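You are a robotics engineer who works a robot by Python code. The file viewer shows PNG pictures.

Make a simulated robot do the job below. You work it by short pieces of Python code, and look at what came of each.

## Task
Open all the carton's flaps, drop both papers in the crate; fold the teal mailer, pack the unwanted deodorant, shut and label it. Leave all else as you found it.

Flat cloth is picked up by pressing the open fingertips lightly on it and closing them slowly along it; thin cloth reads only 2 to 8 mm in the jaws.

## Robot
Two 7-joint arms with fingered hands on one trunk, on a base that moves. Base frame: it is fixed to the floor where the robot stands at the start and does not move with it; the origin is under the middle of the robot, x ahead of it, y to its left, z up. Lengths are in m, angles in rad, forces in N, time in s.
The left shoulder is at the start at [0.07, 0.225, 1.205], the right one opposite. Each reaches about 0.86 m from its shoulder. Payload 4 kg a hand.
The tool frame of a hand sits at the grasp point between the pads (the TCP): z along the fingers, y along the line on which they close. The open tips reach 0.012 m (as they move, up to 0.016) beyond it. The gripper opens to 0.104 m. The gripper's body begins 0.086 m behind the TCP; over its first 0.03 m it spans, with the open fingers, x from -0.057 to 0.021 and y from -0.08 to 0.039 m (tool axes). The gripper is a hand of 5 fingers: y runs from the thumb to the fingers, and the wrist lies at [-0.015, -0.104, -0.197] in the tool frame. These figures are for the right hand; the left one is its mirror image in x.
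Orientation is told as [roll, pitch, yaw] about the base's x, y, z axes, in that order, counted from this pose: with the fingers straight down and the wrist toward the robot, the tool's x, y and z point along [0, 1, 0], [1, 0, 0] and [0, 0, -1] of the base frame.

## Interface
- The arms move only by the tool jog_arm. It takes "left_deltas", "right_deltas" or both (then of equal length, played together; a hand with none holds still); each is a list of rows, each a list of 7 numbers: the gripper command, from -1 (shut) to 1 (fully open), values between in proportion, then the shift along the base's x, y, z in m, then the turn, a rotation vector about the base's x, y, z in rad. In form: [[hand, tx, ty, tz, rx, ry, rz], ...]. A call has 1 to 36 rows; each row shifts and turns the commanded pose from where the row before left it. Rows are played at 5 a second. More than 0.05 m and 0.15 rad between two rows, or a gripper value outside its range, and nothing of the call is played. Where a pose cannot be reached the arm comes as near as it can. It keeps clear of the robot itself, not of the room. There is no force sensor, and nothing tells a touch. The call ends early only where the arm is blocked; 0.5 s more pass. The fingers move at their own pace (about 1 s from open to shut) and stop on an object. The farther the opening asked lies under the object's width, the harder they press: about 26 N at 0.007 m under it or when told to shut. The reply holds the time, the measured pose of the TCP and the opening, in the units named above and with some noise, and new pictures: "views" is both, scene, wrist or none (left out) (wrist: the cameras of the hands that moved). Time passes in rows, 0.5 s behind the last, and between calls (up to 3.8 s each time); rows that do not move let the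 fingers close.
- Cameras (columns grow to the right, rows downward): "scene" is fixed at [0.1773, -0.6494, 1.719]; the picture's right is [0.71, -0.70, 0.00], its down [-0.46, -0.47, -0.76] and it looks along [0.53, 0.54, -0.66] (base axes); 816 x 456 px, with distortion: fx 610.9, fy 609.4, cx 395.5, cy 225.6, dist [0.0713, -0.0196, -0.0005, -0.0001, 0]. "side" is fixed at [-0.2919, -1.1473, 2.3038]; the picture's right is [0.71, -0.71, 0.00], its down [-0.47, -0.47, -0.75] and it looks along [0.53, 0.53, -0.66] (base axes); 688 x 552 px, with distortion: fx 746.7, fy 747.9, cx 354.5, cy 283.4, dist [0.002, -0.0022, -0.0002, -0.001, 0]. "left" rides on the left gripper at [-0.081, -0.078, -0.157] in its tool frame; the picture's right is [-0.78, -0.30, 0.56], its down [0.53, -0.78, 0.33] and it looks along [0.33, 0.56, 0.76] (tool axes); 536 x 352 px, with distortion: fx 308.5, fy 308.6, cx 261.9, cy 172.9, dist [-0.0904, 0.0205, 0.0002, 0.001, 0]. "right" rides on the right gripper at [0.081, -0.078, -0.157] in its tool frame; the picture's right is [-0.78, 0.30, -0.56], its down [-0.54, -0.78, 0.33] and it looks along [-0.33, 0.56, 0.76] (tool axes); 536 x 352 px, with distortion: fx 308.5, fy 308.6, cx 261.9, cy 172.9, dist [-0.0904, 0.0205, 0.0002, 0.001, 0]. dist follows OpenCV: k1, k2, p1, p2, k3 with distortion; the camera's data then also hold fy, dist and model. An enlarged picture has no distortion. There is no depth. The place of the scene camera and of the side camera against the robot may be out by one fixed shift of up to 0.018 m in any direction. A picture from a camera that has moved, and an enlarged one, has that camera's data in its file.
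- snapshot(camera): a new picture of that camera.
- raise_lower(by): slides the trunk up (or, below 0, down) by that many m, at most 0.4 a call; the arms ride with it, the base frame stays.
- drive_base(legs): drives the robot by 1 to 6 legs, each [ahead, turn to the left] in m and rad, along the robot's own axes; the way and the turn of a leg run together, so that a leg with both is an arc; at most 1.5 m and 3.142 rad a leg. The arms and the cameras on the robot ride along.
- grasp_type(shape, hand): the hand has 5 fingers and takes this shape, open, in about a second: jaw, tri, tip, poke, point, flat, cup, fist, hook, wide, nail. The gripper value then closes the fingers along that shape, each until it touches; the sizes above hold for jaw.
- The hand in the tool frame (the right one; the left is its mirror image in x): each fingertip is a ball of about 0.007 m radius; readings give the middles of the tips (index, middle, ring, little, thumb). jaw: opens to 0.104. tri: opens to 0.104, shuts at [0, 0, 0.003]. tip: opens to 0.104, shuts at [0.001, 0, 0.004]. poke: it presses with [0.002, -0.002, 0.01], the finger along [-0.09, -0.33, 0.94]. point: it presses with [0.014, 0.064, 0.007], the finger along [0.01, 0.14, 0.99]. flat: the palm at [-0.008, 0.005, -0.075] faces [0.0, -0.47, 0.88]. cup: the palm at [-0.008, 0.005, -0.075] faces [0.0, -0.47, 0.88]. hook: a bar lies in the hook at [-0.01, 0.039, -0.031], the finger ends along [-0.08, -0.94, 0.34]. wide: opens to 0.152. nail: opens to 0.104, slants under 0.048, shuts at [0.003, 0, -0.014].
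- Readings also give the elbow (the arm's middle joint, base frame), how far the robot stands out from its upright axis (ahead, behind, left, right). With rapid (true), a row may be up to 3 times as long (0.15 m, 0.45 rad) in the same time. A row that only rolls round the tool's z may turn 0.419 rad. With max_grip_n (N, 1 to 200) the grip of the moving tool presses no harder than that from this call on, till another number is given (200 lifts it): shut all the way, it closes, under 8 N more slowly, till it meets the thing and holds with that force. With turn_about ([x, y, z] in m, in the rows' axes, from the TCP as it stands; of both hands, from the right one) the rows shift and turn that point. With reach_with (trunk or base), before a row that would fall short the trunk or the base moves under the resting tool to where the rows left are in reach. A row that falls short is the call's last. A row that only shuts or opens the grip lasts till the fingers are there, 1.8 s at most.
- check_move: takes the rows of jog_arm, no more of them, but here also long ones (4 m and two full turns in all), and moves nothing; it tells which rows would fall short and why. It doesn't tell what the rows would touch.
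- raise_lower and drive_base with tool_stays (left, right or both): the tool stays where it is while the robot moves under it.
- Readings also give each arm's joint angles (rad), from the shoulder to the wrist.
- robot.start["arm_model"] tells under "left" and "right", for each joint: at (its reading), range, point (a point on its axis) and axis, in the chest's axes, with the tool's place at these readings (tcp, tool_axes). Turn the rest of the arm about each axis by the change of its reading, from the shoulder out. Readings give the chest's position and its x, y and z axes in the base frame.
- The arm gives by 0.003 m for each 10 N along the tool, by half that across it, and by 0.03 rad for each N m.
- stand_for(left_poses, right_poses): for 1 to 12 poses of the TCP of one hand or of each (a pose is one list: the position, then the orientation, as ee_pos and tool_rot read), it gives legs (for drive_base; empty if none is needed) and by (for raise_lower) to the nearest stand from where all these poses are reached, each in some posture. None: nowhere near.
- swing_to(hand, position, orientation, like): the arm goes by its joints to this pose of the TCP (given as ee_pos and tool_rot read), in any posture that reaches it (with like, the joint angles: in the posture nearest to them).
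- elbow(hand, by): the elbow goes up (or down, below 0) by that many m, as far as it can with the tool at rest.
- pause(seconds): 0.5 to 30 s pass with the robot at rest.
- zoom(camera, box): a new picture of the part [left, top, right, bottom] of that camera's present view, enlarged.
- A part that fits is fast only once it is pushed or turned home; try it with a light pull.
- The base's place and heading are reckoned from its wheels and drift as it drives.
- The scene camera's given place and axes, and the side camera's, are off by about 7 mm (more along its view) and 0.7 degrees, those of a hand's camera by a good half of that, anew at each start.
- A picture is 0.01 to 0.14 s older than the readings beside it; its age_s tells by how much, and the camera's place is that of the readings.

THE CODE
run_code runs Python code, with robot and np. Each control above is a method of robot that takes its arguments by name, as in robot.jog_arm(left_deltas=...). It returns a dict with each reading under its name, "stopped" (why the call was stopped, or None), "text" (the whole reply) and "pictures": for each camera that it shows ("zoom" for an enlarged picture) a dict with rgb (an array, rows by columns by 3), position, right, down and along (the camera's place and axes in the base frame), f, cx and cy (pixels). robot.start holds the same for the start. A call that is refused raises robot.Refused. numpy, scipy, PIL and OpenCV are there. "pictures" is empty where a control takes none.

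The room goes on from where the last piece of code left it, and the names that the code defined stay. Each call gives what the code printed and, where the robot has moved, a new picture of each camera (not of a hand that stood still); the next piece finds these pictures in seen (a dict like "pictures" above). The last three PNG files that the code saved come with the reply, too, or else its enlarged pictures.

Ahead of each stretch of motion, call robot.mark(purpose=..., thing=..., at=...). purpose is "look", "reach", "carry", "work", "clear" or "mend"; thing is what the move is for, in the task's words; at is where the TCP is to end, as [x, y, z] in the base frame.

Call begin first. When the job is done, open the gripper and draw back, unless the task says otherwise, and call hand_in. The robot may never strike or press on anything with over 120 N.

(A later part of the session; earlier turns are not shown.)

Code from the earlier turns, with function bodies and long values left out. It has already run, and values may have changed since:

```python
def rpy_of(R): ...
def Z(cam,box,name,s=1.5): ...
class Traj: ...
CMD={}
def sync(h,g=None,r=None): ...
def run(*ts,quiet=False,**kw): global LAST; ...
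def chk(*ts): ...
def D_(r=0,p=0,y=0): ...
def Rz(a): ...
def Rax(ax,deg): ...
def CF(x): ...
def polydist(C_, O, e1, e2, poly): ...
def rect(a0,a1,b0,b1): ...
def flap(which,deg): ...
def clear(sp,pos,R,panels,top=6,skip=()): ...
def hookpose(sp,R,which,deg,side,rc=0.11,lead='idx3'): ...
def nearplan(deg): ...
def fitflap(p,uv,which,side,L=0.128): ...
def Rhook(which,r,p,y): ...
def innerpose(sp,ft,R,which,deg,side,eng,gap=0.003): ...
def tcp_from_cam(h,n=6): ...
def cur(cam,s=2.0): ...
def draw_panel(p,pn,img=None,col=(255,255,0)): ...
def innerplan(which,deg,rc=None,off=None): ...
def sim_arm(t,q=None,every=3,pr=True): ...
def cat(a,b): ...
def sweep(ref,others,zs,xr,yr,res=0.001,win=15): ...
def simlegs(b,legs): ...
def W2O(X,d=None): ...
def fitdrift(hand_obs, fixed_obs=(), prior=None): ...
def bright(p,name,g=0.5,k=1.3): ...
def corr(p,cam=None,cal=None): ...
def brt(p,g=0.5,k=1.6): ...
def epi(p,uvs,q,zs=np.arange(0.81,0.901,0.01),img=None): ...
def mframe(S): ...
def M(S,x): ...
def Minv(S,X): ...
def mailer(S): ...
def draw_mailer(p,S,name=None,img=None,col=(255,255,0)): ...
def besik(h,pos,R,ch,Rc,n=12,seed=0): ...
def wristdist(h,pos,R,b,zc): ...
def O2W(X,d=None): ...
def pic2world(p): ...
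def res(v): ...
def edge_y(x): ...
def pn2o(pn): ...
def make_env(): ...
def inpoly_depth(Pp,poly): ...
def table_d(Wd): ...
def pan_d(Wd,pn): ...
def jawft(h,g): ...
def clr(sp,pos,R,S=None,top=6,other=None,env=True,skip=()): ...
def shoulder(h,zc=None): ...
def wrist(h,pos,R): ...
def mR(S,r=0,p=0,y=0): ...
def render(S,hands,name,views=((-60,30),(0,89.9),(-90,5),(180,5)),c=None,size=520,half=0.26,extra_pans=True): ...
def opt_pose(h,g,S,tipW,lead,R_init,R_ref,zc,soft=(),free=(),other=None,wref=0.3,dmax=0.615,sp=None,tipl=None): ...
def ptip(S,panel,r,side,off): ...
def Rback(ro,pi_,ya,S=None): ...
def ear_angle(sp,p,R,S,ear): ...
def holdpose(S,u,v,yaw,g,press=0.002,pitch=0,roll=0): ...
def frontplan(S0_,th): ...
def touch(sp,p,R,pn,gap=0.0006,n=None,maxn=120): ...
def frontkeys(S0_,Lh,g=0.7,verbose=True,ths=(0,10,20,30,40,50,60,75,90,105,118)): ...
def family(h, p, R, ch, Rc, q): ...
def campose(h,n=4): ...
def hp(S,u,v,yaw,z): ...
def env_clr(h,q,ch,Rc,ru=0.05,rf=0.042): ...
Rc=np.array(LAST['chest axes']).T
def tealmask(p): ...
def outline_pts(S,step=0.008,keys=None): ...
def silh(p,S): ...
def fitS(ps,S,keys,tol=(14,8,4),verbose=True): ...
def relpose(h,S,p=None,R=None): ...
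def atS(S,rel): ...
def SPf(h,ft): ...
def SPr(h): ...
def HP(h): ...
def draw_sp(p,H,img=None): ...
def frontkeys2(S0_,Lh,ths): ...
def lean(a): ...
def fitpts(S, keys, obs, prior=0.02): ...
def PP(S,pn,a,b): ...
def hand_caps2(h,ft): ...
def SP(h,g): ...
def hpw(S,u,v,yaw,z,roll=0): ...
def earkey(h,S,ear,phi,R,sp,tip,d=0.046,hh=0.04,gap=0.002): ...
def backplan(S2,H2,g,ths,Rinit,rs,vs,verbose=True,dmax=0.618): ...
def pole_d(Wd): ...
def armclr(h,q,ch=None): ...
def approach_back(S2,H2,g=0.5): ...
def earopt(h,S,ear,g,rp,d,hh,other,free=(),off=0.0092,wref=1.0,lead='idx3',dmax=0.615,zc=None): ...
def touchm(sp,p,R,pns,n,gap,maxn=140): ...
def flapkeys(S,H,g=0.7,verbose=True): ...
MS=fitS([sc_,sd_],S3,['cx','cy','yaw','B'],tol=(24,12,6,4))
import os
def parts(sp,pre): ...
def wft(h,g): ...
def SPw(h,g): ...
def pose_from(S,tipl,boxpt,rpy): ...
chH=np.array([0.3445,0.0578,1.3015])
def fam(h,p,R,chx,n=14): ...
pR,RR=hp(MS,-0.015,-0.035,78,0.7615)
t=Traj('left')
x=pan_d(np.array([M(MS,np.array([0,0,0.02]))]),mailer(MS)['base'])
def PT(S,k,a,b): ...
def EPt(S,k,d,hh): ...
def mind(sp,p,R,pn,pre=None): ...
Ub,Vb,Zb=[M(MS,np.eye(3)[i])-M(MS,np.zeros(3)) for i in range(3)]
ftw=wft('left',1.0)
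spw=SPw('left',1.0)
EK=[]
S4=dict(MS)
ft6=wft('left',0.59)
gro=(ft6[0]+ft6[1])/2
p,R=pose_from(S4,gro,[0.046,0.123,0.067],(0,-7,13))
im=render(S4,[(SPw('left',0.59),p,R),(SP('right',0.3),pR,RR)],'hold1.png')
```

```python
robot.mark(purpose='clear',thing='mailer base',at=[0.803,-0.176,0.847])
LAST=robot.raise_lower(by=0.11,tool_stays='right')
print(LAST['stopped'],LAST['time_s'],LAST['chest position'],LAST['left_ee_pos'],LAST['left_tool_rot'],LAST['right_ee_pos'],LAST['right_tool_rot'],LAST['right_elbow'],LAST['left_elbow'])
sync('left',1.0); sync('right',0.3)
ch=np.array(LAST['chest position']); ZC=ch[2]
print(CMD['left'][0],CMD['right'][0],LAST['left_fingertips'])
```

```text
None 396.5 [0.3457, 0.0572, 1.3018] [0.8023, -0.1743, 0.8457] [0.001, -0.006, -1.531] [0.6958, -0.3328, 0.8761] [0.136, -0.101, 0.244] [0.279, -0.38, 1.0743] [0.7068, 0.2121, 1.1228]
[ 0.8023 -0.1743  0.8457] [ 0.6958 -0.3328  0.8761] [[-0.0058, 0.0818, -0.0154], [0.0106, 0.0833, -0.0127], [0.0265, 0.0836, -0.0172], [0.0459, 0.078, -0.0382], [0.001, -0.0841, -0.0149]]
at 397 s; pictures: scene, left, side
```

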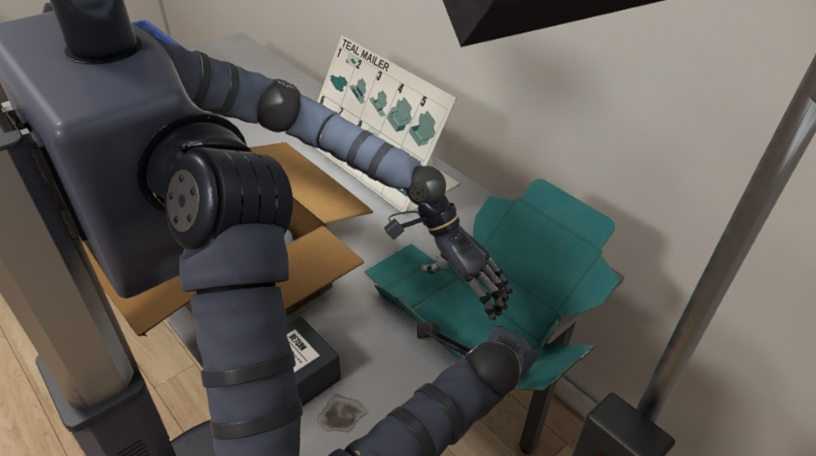

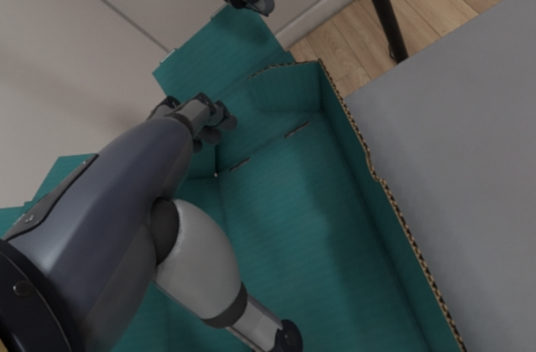

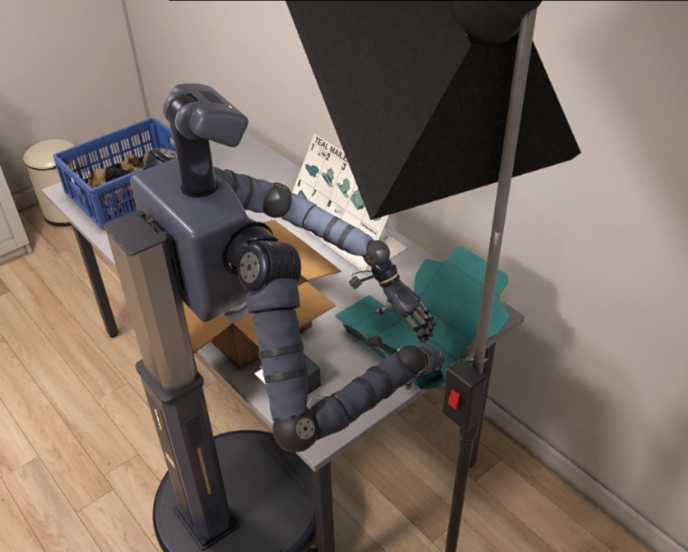

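```python
def views(): return Z('scene',[300,150,680,456],None,1.3),Z('side',[300,230,560,450],None,1.3)
sc_,sd_=views(); l1=cur('left')
S=fitS([sc_,sd_],MS,['cx','cy','yaw','B','lid','R'],tol=(8,5,3))
draw_mailer(l1,MS,'l.png')
def rowclr(tL,tR,Sf,spf,top=2,skipL=(),skipR=(),every=1):
    n=max(len(tL.p) if tL else 0,len(tR.p) if tR else 0)
    for i in range(0,n,every):
        H={}
        for h,t in (('left',tL),('right',tR)):
            if t is None: H[h]=(spf[h](CMD[h][2]),CMD[h][0],CMD[h][1])
            else:
                j=min(i,len(t.p)-1); H[h]=(spf[h](t.g[j]),t.p[j],t.R[j])
        S=Sf(i) if callable(Sf) else Sf
        s=''
        if tL: s+=' L '+clr(*H['left'],S,top=top,other=H['right'],skip=skipL)
        if tR: s+=' || R '+clr(*H['right'],S,top=top,other=H['left'],skip=skipR)
        print(i,s)
SPF={'left':lambda g:SPw('left',g),'right':lambda g:SP('right',g)}
p0,R0,_=EK[0]
pA=p0+0.05*Zb+0.004*Ub
tL=Traj('left').via([(M(MS,np.array([0.0,0.12,0.105])),mR(MS,0,8,-35),1.0),(pA,R0,1.0),(p0+0.005*Ub,R0,1.0)],v=0.03,w=0.13)
tR=Traj('right').hold(2).via([(M(MS,np.array([-0.05,-0.065,0.115])),mR(MS,0,0,60),0.3),(M(MS,np.array([-0.015,-0.035,0.07])),RR,0.3),(pR,RR,0.3)],v=0.025,w=0.13)
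print(len(tL.p),len(tR.p))
rowclr(tL,tR,MS,SPF)
sim_arm(tL,every=5); sim_arm(tR,every=5)
```

```text
{'cx': 0.8287, 'cy': -0.1962, 'yaw': -3.0134, 'B': 42.8876, 'lid': -0.1, 'R': 45.141} inliers 315 of 478
17 17
0  L  || R 
1  L  || R 
2  L  || R 
3  L  || R 
4  L  || R 37.5 eFR midN+ | 38.5 eFR ringN+
5  L  || R 
6  L  || R 
7  L  || R 
8  L 39.7 B ringN+ | 39.7 lid ringN+ || R 
9  L 33.5 wL ringN+ | 33.6 lid ringN+ || R 
10  L 26.5 wL ringN+ | 28.7 wL midN+ || R 38.7 eFR thN+
11  L 20.9 wL ringN+ | 21.4 wL midN+ || R 35.8 eFR thN+ | 38.9 eFR th3+
12  L 15.8 wL midN+ | 18.0 wL idxN+ || R 
13  L 10.3 wL idxN+ | 13.6 wL idx3+ || R 
14  L 7.6 wL idx3+ | 7.8 wL idxN- || R 28.5 base midN+ | 29.8 base idxN+
15  L 5.2 wL idx2+ | 5.9 eBL idx3- || R 6.0 base midN+ | 7.3 base idxN+
16  L 4.8 eBL idx2- | 6.1 eBL idx3- || R -2.0 table midN+ | -1.8 base mid3+
left 0 [ 0.802 -0.174  0.846] [ 1.   -0.06 -1.57  1.05  1.29 -0.71 -0.4 ] 0.0 [0.706 0.212 1.125]
left 5 [ 0.822 -0.116  0.852] [ 1.07 -0.   -1.61  1.17  1.02 -0.94  0.34] 0.0 [0.721 0.231 1.143]
left 10 [ 0.852 -0.066  0.851] [ 1.09  0.04 -1.6   1.18  0.88 -1.15  0.9 ] 0.0 [0.725 0.244 1.147]
left 15 [ 0.883 -0.045  0.804] [ 1.    0.02 -1.6   1.06  0.67 -1.14  1.33] 0.0 [0.709 0.239 1.122]
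left 16 [ 0.884 -0.045  0.792] [ 0.98  0.   -1.61  1.01  0.66 -1.11  1.32] 0.0 [0.706 0.234 1.118]
right 0 [ 0.696 -0.333  0.876] [-0.5   0.7   0.29  1.98  1.12 -0.9  -0.37] 0.0 [ 0.277 -0.38   1.073]
right 5 [ 0.725 -0.305  0.872] [-0.25  0.81  0.04  1.92  1.09 -1.04 -0.43] 0.0 [ 0.34  -0.408  1.076]
right 10 [ 0.781 -0.254  0.856] [ 0.26  0.73 -0.4   1.68  1.08 -1.31 -0.77] 0.0 [ 0.46  -0.393  1.063]
right 15 [ 0.81  -0.232  0.772] [ 0.35  0.56 -0.45  1.23  1.3  -1.21 -1.39] 0.0 [ 0.495 -0.351  1.041]
right 16 [ 0.81  -0.232  0.762] [ 0.35  0.55 -0.45  1.19  1.3  -1.19 -1.42] 0.0 [ 0.497 -0.347  1.039]
at 401 s; pictures: l.png
```

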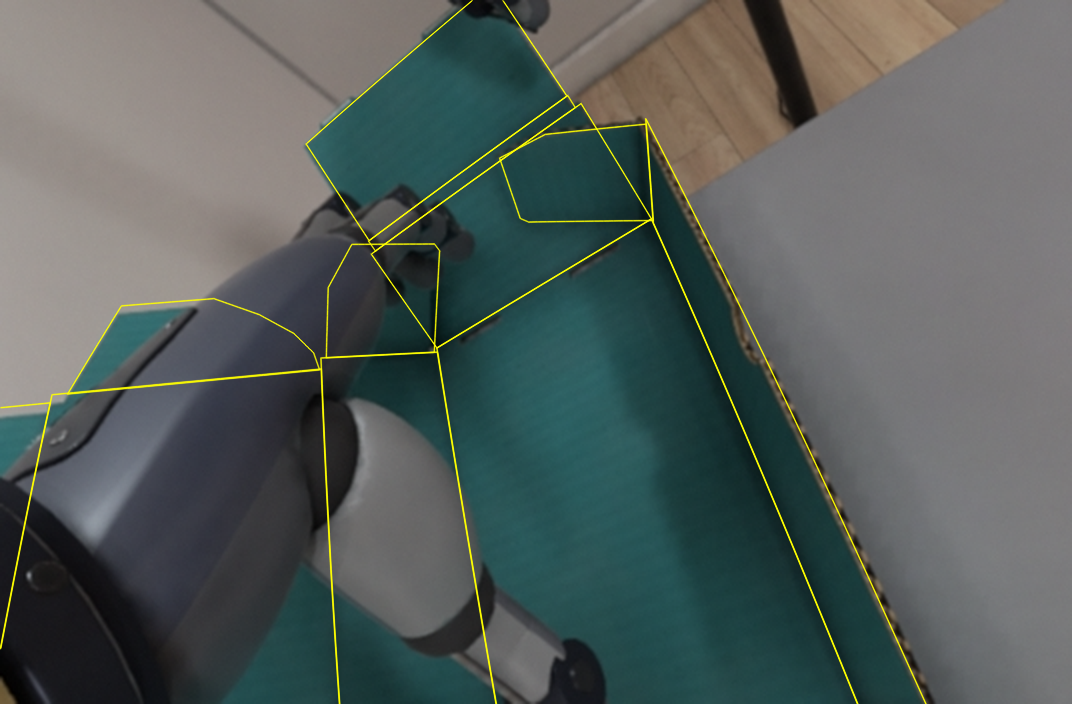

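```python
tL=Traj('left').via([(M(MS,np.array([0.0,0.12,0.105])),mR(MS,0,8,-35),1.0),(pA-0.004*Ub,R0,1.0)],v=0.025,w=0.12)
tR=Traj('right').hold(1).via([(M(MS,np.array([-0.05,-0.065,0.115])),mR(MS,0,0,60),0.3),(M(MS,np.array([-0.015,-0.035,0.07])),RR,0.3),(pR+[0,0,0.008],RR,0.3)],v=0.028,w=0.13).to(pR,n=2)
print(len(tL.p),len(tR.p))
robot.mark(purpose='reach',thing='mailer base and back-left ear',at=[float(x) for x in pR])
run(tL,tR)
l1=cur('left'); draw_mailer(l1,MS,'l.png'); sc_,sd_=views(); draw_mailer(sc_,MS,'a.png')
```

```text
16 17
TEXT: ["left joints allow a turn about the tool's z of: [1.745, -0.873]", "right joints allow a turn about the tool's z of: [2.094, -1.92]"]
t 405.3 stopped None chest [0.3437, 0.0576, 1.3025] base [0.3461, 0.0576, -0.084]
  left wide pos [0.8785, -0.0447, 0.8428] rpy [ 0.1 14.1 -1.5] gap 0.152 err mm [-0.2  0.4  1.3] deg [ 0.3 14.1 -1.5]
    q [1.035, 0.063, -1.562, 1.19, 0.677, -1.246, 1.344] elbow [0.719, 0.254, 1.1325]
  right jaw pos [0.8091, -0.2317, 0.7644] rpy [ 0.2 -0.2 74.3] gap 0.0669 err mm [-1.4  0.1  2.9] deg [-13.2   4.2  -1.7]
    q [0.346, 0.55, -0.445, 1.199, 1.306, -1.201, -1.419] elbow [0.4979, -0.3504, 1.0409]
at 407 s; pictures: scene, right, left, side, l.png, a.png
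```

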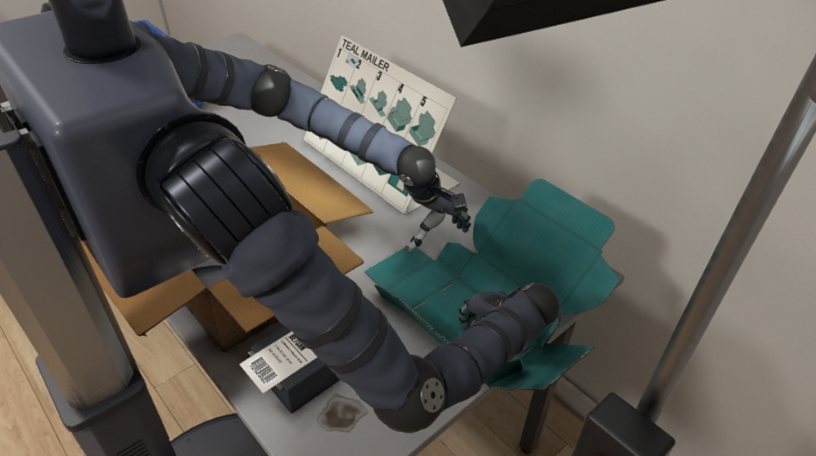

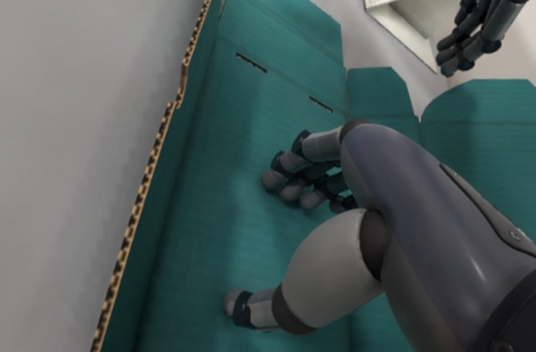

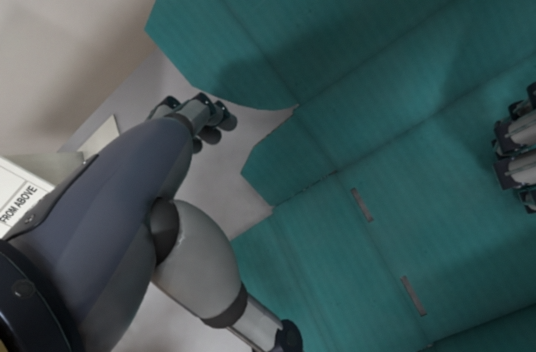

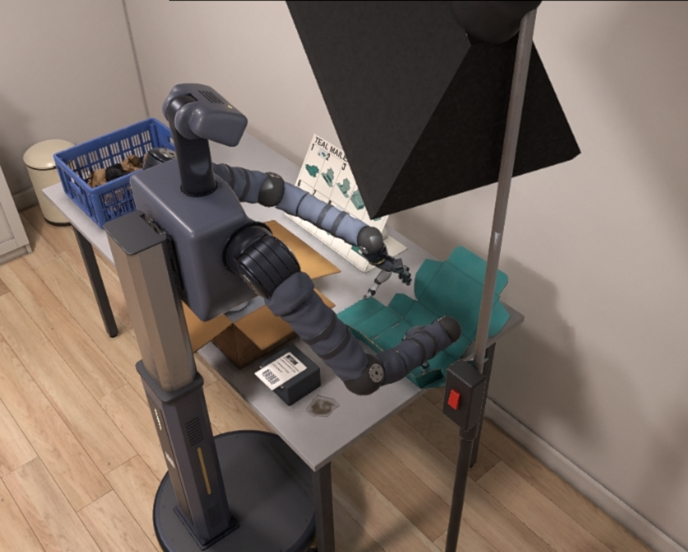

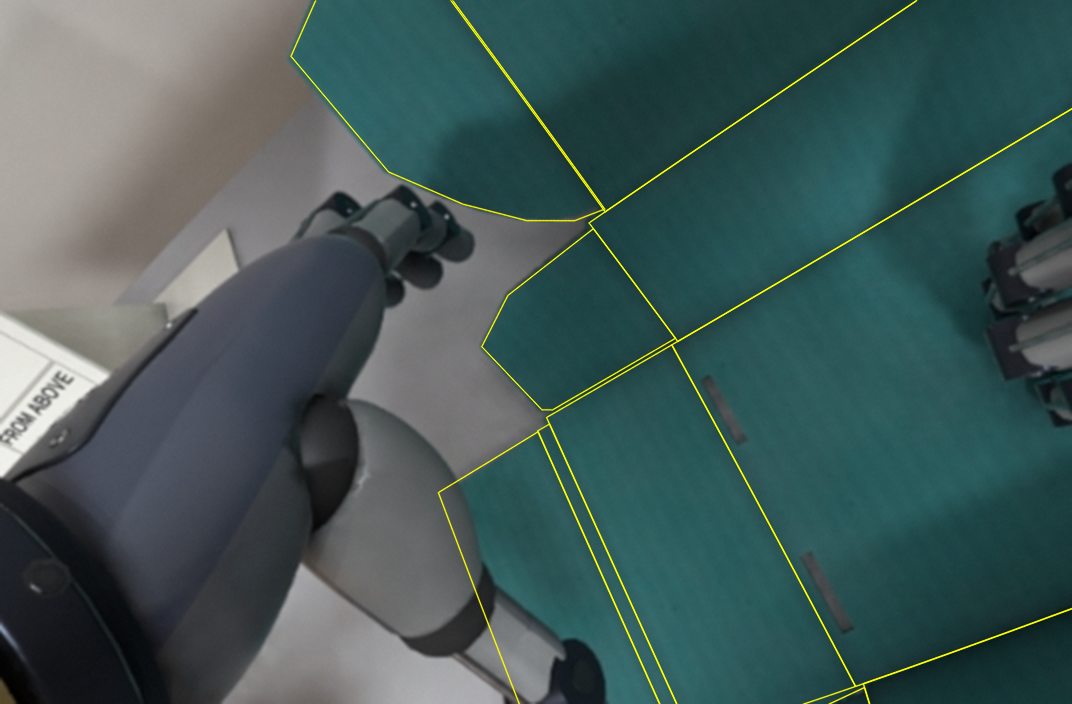

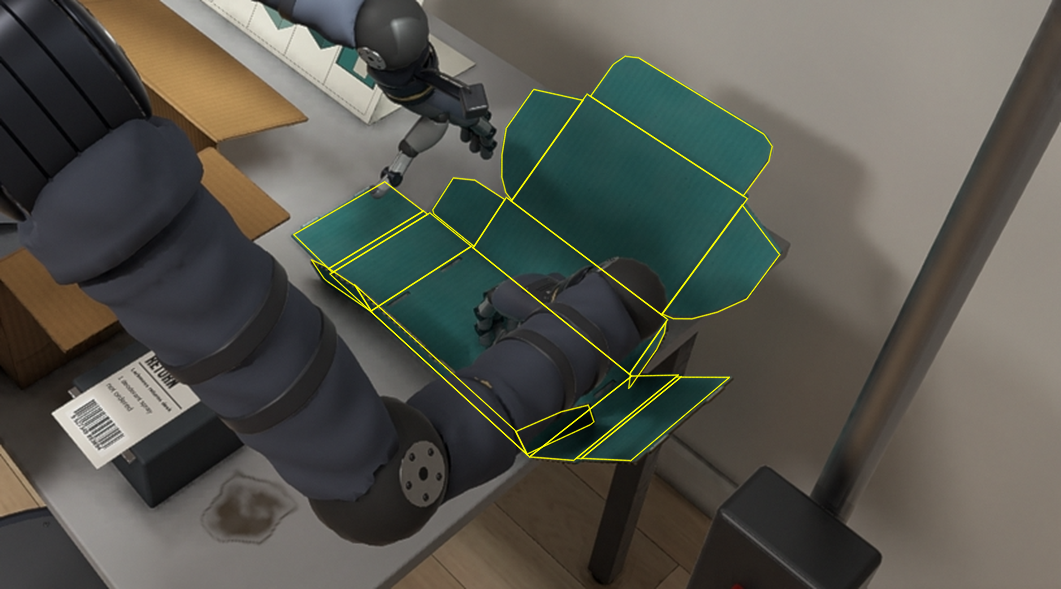

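```python
gro1=(ftw[0]+ftw[1])/2
Sr_=dict(MS); Sr_.update(eBL=59,B=49)
Pse=EPt(Sr_,'eBL',0.03,0.063)
Rse=mR(MS,0,8,11); pse=Pse+0.022*Zb-Rse@gro1
tL=Traj('left').via([(p0+0.018*Zb+0.004*Ub,R0,1.0),(p0+0.004*Ub,R0,1.0)],v=0.02)
tL.via([(p,R,1.0) for p,R,S in EK[1:]],v=0.011,ease=(False,True),smooth=0.008).hold(1)
n1=len(tL.p)
tL.via([(EK[4][0]+0.003*Vb,EK[4][1],1.0),(EK[3][0]+0.012*Zb+0.004*Vb,EK[3][1],1.0),(pse+0.008*Vb+0.005*Zb,Rse,1.0),(pse,Rse,1.0)],v=0.015,smooth=0.008)
print(n1,len(tL.p))
for i in range(len(tL.p)): print(i,Minv(MS,tL.p[i]+tL.R[i]@ftw[0]).round(3),end=';')
print(); print(clr(spw,pse,Rse,Sr_,top=4))
robot.mark(purpose='work',thing='back-left ear of the mailer',at=[float(x) for x in pse])
run(tL)
l1=cur('left'); draw_mailer(l1,Sr_,'l.png'); sc_,sd_=views(); draw_mailer(sc_,Sr_,'a.png'); r1=cur('right'); draw_mailer(r1,Sr_,'r.png')
```

```text
16 24
0 [0.125 0.153 0.084];1 [0.126 0.153 0.075];2 [0.128 0.153 0.059];3 [0.129 0.153 0.042];4 [0.129 0.153 0.034];5 [0.12  0.153 0.04 ];6 [0.112 0.152 0.045];7 [0.103 0.151 0.05 ];8 [0.095 0.147 0.055];9 [0.088 0.143 0.058];10 [0.081 0.137 0.06 ];11 [0.076 0.13  0.062];12 [0.071 0.122 0.062];13 [0.069 0.114 0.062];14 [0.069 0.11  0.061];15 [0.069 0.11  0.061];16 [0.07  0.117 0.061];17 [0.074 0.129 0.062];18 [0.079 0.139 0.066];19 [0.086 0.143 0.073];20 [0.09  0.138 0.08 ];21 [0.094 0.132 0.087];22 [0.097 0.125 0.09 ];23 [0.097 0.12  0.087];
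8.0 eBL mid3+ | 11.9 eBL midN- | 15.5 eBL idx3+ | 16.4 eBL idxN+
TEXT: ["left joints allow a turn about the tool's z of: [1.745, -0.524]"]
t 412.3 stopped None chest [0.3459, 0.0574, 1.3007] base [0.3462, 0.0575, -0.084]
  left wide pos [0.8503, -0.0859, 0.8568] rpy [-0.3 22.1  5.9] gap 0.1516 err mm [-0.2  1.   0.8] deg [-1.9 13.9 -1.3]
    q [1.021, -0.063, -1.471, 1.086, 0.764, -1.372, 1.395] elbow [0.7107, 0.2115, 1.1319]
at 414 s; pictures: scene, left, side, l.png, a.png, r.png
```

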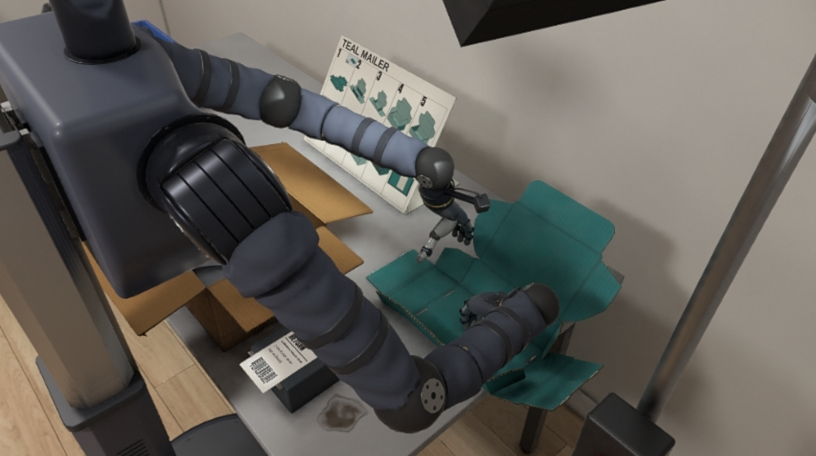

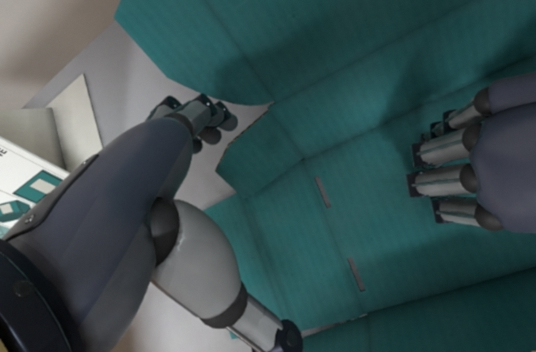

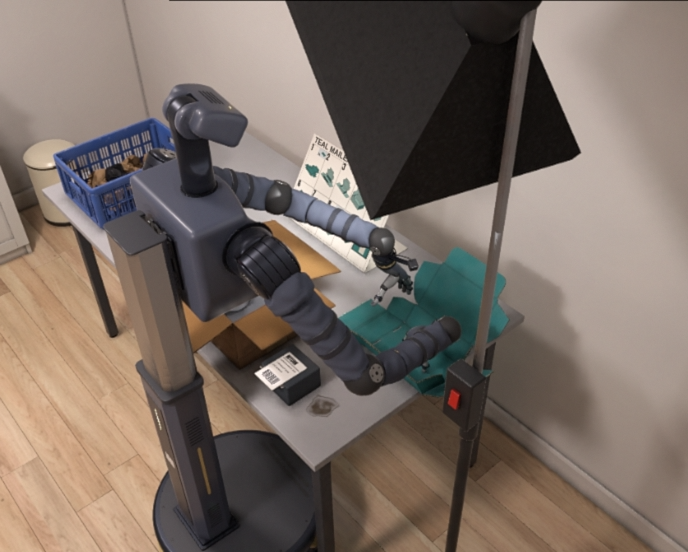

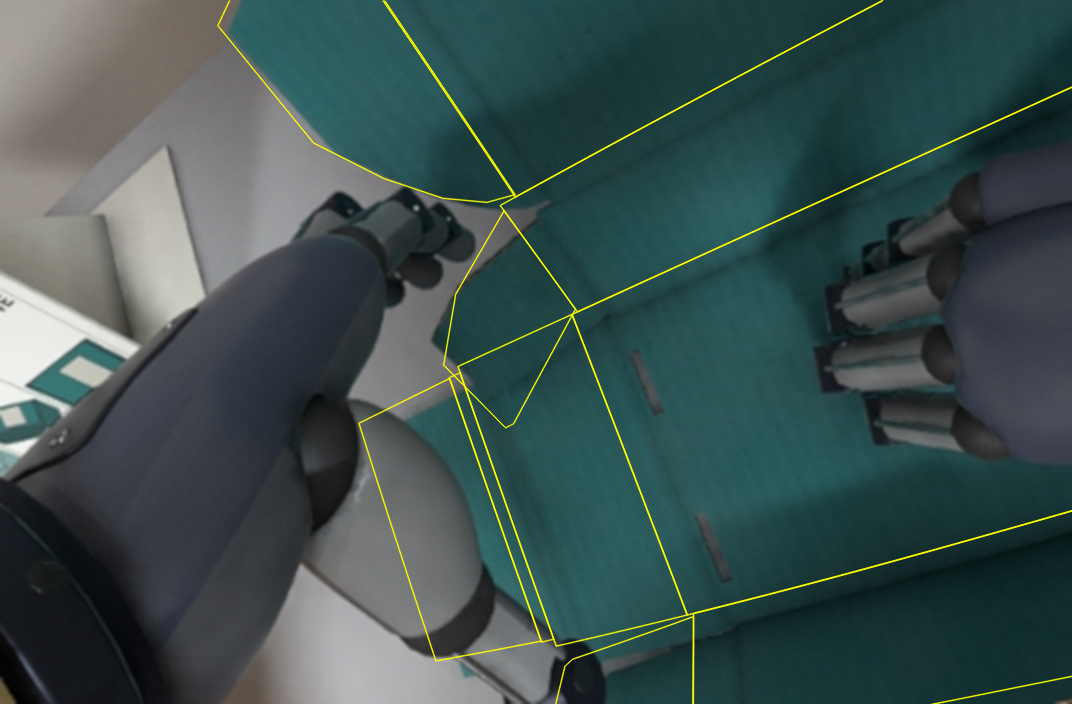

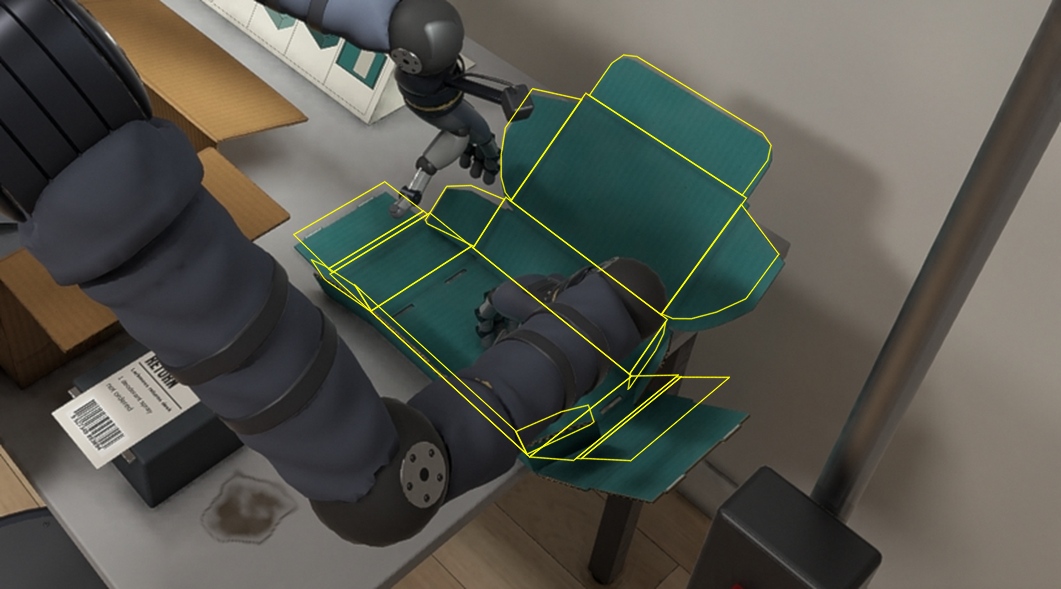

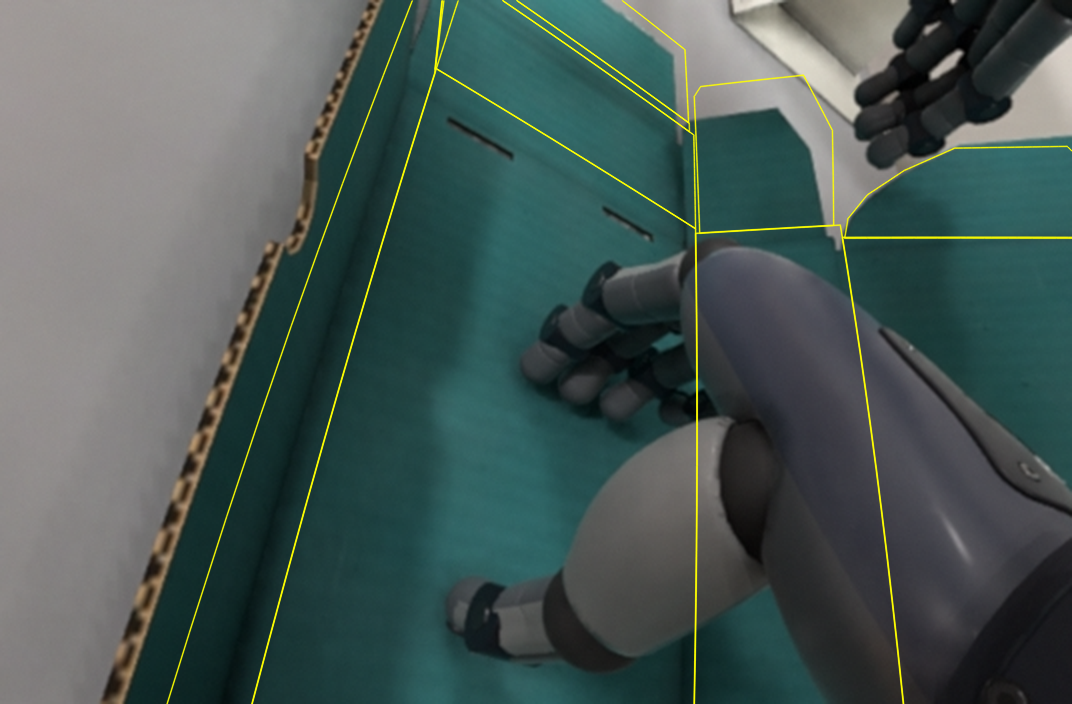

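```python
R0=np.array([[0.,1,0],[1,0,0],[0,0,-1]])
import types
def gnames(code):
    s=set(code.co_names)
    for c in code.co_consts:
        if isinstance(c,types.CodeType): s|=gnames(c)
    return s
core=['Z','cur','fitS','fitpts','PP','draw_mailer','draw_sp','draw_panel','mailer','M','Minv','mframe','mR','hp','hpw','SP','SPf','SPr','HP','bright','sv','besik','ik','fk','shoulder','wrist','pan_d','pole_d','table_d','hand_caps2','spheres','chain','clr','render','run','sync','status','extra','sim_arm','env_clr','armclr','D_','Rm','rpy_of','chk','cat','proj','ray','onz','tri','jawft','corr','scaled','silh','tealmask','outline_pts','edge_y','W2O','O2W','inpoly_depth']
used=set()
for n_ in core:
    f_=globals()[n_]
    if isinstance(f_,types.FunctionType): used|={x for x in gnames(f_.__code__) if x in globals() and not callable(globals()[x]) and not isinstance(globals()[x],types.ModuleType)}
print(sorted(used))
print(np.degrees(rpy_of(CMD['left'][1])).round(1),np.degrees(rpy_of(CMD['right'][1])).round(1),LAST['right_ee_pos'],LAST['right_tool_rot'])
S=dict(MS); S.update(cy=MS['cy']-0.013,R=20,eBL=25)
S=fitS([sc_,sd_],S,['cx','cy','yaw','B','lid','R'],tol=(14,8,4))
S=fitS([sc_,sd_,l1,r1],S,['cx','cy','yaw','B','lid','R','eBL','F'],tol=(12,8,4))
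draw_mailer(sc_,S,'a.png'); draw_mailer(sd_,S,'b.png'); draw_mailer(l1,S,'l.png')
```

```text
['AM', 'CMD', 'DR', 'EAR', 'ENV', 'LAST', 'R', 'R0', 'S00', 'TABLE', 'WING', 'ZT', '_spc', 'add', 'ex', 'ey', 'ez', 'g', 'h', 'p', 'r_', 'robot', 'x']
[-0.3 22.   5.5] [ 0.   0.  74.3] [0.8096, -0.2323, 0.7645] [0.004, -0.002, 1.295]
{'cx': 0.8182, 'cy': -0.2119, 'yaw': -3.1804, 'B': 50.4481, 'lid': -0.6524, 'R': 36.8477} inliers 341 of 460
{'cx': 0.8182, 'cy': -0.2126, 'yaw': -3.1186, 'B': 49.9741, 'lid': 0.3017, 'R': 37.109, 'eBL': 14.2441, 'F': 70.4861} inliers 433 of 612
at 414 s; pictures: a.png, b.png, l.png
```

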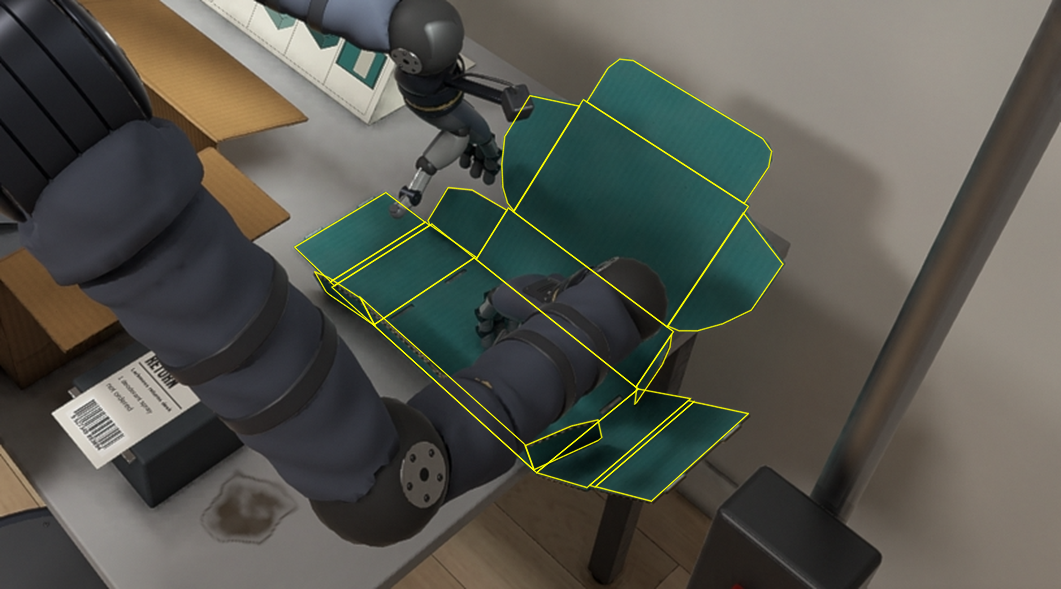

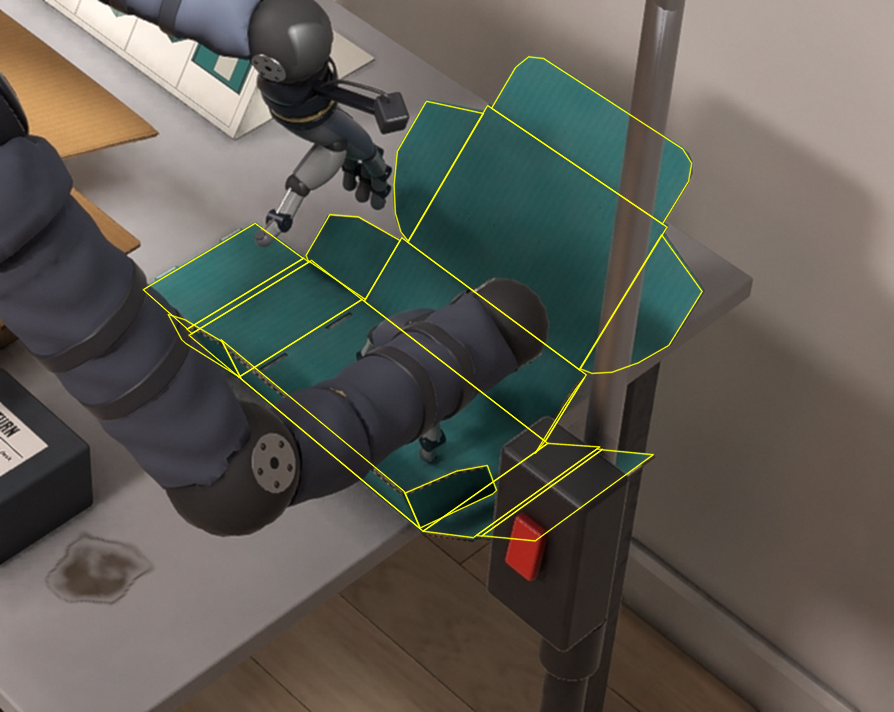

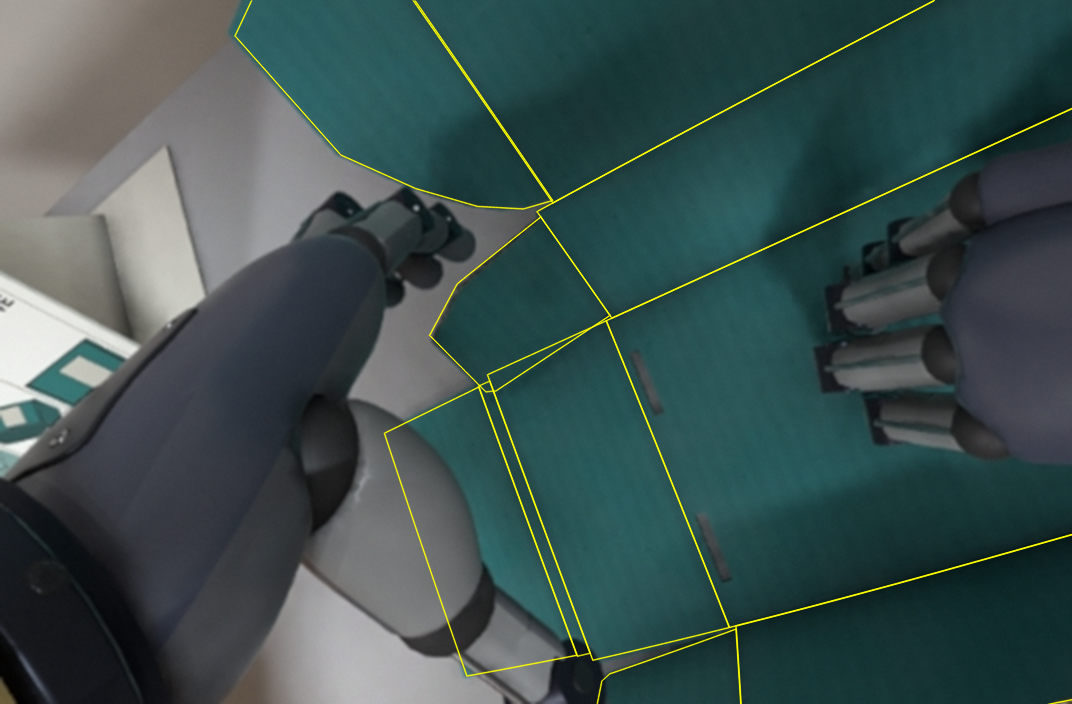

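```python
MS.update(S)
def axes(S): return [M(S,np.eye(3)[i])-M(S,np.zeros(3)) for i in range(3)]
Ub,Vb,Zb=axes(MS)
def earkeys(rows,d=0.043,dep=0.014):
    out=[]
    for e,Bb,yaw,pit in rows:
        S=dict(MS); S.update(eBL=e,B=Bb)
        P=EPt(S,'eBL',d,0.062); ed=EPt(S,'eBL',0.045,0.062)-EPt(S,'eBL',0,0.065)
        nh=np.cross(Zb,ed); nh[2]=0; nh/=np.linalg.norm(nh); nh=-nh
        R=mR(S,0,pit,yaw); tip=P-dep*Zb+0.022*nh
        pn=mailer(S)['eBL']
        for k in range(80):
            if mind(spw,tip-R@ftw[0],R,pn)<=0: break
            tip=tip-0.0005*nh
        p=tip-R@ftw[0]; out.append((p,R,S))
        print(e,Bb,Minv(S,tip).round(3),Minv(S,p+R@ftw[4]).round(3),clr(spw,p,R,S,top=3,skip=('eBL',),other=HP('right')))
    return out
EK=earkeys([(14,50,3,16),(25,62,4,16),(38,71,5,16),(55,74,6,16),(72,74,8,16),(88,73,9,16),(104,72,10,16)])
S9=dict(MS); S9.update(B=90,lid=0); print(clr(*HP('right'),S9,top=4,skip=('base',)))
print(Minv(MS,CMD['left'][0]+CMD['left'][1]@ftw[0]))
```

```text
14 50 [0.115 0.156 0.04 ] [-0.045  0.152  0.087] 15.8 wL idx2+ | 19.1 wL idx3+ | 19.2 wL idx1+
25 62 [0.096 0.156 0.049] [-0.064  0.149  0.096] 18.0 wL idx2+ | 20.4 wL idx1+ | 21.0 wL idx3+
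38 71 [0.077 0.152 0.053] [-0.083  0.143  0.1  ] 21.6 wL idx2+ | 24.0 wL idx3+ | 24.3 wL idx1+
55 74 [0.063 0.146 0.055] [-0.096  0.133  0.102] 26.6 wL idx2+ | 28.4 wL idx3+ | 32.1 wL idx1+
72 74 [0.055 0.136 0.057] [-0.104  0.118  0.103] 31.0 B idxN+ | 31.2 wL idx2+ | 31.9 F th3+
88 73 [0.051 0.125 0.058] [-0.107  0.104  0.104] 29.4 B idxN+ | 32.5 B idx3+ | 33.2 F th3+
104 72 [0.051 0.113 0.058] [-0.108  0.089  0.104] 28.8 B idxN+ | 32.0 B idx3+ | 33.3 F th3+
1.8 table idxN+ | 1.9 table midN+ | 3.7 table idx3+ | 4.1 table th3+
[0.1073 0.134  0.0874]
at 414 s; pictures: none, as the robot has not moved
```

```python
import io,contextlib
with contextlib.redirect_stdout(io.StringIO()):
    EK=earkeys([(14,50,3,16),(25,62,4,16),(38,71,5,16),(55,74,6,16),(72,74,8,16),(88,73,9,16),(104,72,10,16)],dep=0.017)
Sr_=dict(MS); Sr_.update(eBL=55,B=50)
Pse=EPt(Sr_,'eBL',0.03,0.063)
Rse=mR(MS,0,10,11); pse=Pse+0.025*Zb-Rse@gro1
pe0,Re0,_=EK[0]
tL=Traj('left').via([(pe0+0.03*Zb+0.005*Ub,Re0,1.0),(pe0+0.005*Ub,Re0,1.0)],v=0.018,smooth=0.01)
tL.via([(p,R,1.0) for p,R,S in EK[1:]],v=0.012,ease=(False,True),smooth=0.008).hold(1)
n1=len(tL.p)
tL.via([(EK[4][0]+0.003*Vb,EK[4][1],1.0),(EK[3][0]+0.016*Zb+0.008*Vb,EK[3][1],1.0),(EK[3][0]+0.04*Zb+0.004*Vb+0.012*Ub,Rse,1.0),(pse,Rse,1.0)],v=0.016,smooth=0.01)
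tR=Traj('right').by([0,0,-0.0035],n=2)
print(n1,len(tL.p))
print([Minv(MS,tL.p[i]+tL.R[i]@ftw[0]).round(3).tolist() for i in range(len(tL.p))])
for i in range(6): print(clr(spw,tL.p[i],tL.R[i],MS,top=2))
robot.mark(purpose='mend',thing='back-left ear of the mailer',at=[float(x) for x in pse])
run(tL,tR)
l1=cur('left'); r1=cur('right'); sc_,sd_=views()
S=fitS([sc_,sd_,l1,r1],Sr_,['cx','cy','yaw','B','lid','R','eBL','F'],tol=(14,8,4))
draw_mailer(l1,S,'l.png'); draw_mailer(sc_,S,'a.png'); draw_mailer(r1,S,'r.png')
```

```text
18 27
[[0.107, 0.134, 0.087], [0.11, 0.138, 0.084], [0.115, 0.146, 0.077], [0.119, 0.153, 0.07], [0.121, 0.156, 0.059], [0.121, 0.157, 0.044], [0.121, 0.157, 0.037], [0.111, 0.156, 0.041], [0.101, 0.156, 0.045], [0.09, 0.155, 0.048], [0.08, 0.153, 0.05], [0.07, 0.149, 0.051], [0.062, 0.143, 0.053], [0.056, 0.136, 0.054], [0.052, 0.127, 0.055], [0.051, 0.118, 0.055], [0.051, 0.113, 0.055], [0.051, 0.113, 0.055], [0.052, 0.121, 0.055], [0.055, 0.134, 0.055], [0.059, 0.146, 0.06], [0.065, 0.152, 0.071], [0.071, 0.156, 0.089], [0.078, 0.152, 0.099], [0.086, 0.14, 0.096], [0.094, 0.127, 0.092], [0.097, 0.122, 0.09]]
19.0 wL idxN+ | 21.8 eBL midN+
14.6 wL idxN+ | 18.3 wL idx3+
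10.0 wL idxN+ | 12.7 wL idx3+
11.6 wL idx3+ | 11.7 wL idx2+
7.9 eBL idx3- | 9.6 wL idx2+
6.9 eBL idx2- | 7.7 eBL idx3-
TEXT: ["left joints allow a turn about the tool's z of: [2.094, -0.349]", "right joints allow a turn about the tool's z of: [1.92, -1.92]"]
t 421.1 stopped None chest [0.345, 0.0568, 1.3005] base [0.3462, 0.0575, -0.084]
  left wide pos [0.8384, -0.1008, 0.841] rpy [-0.1 10.   8.2] gap 0.1519 err mm [ 0.3  1.5 -0.2] deg [-0.1  0.   0.3]
    q [0.974, -0.101, -1.569, 1.157, 0.52, -1.4, 1.62] elbow [0.6972, 0.198, 1.118]
  right jaw pos [0.8092, -0.2316, 0.7649] rpy [ 0.1 -0.2 74.2] gap 0.064 err mm [-1.3  0.2  6.9] deg [ 0.2  0.1 -0.1]
    q [0.347, 0.55, -0.443, 1.201, 1.304, -1.203, -1.417] elbow [0.4977, -0.3471, 1.0392]
{'cx': 0.8187, 'cy': -0.2121, 'yaw': -3.3146, 'B': 52.2419, 'lid': -1.1085, 'R': 35.9631, 'eBL': 53.4218, 'F': 71.5196} inliers 404 of 583
at 421 s; pictures: scene, left, side, l.png, a.png, r.png
```

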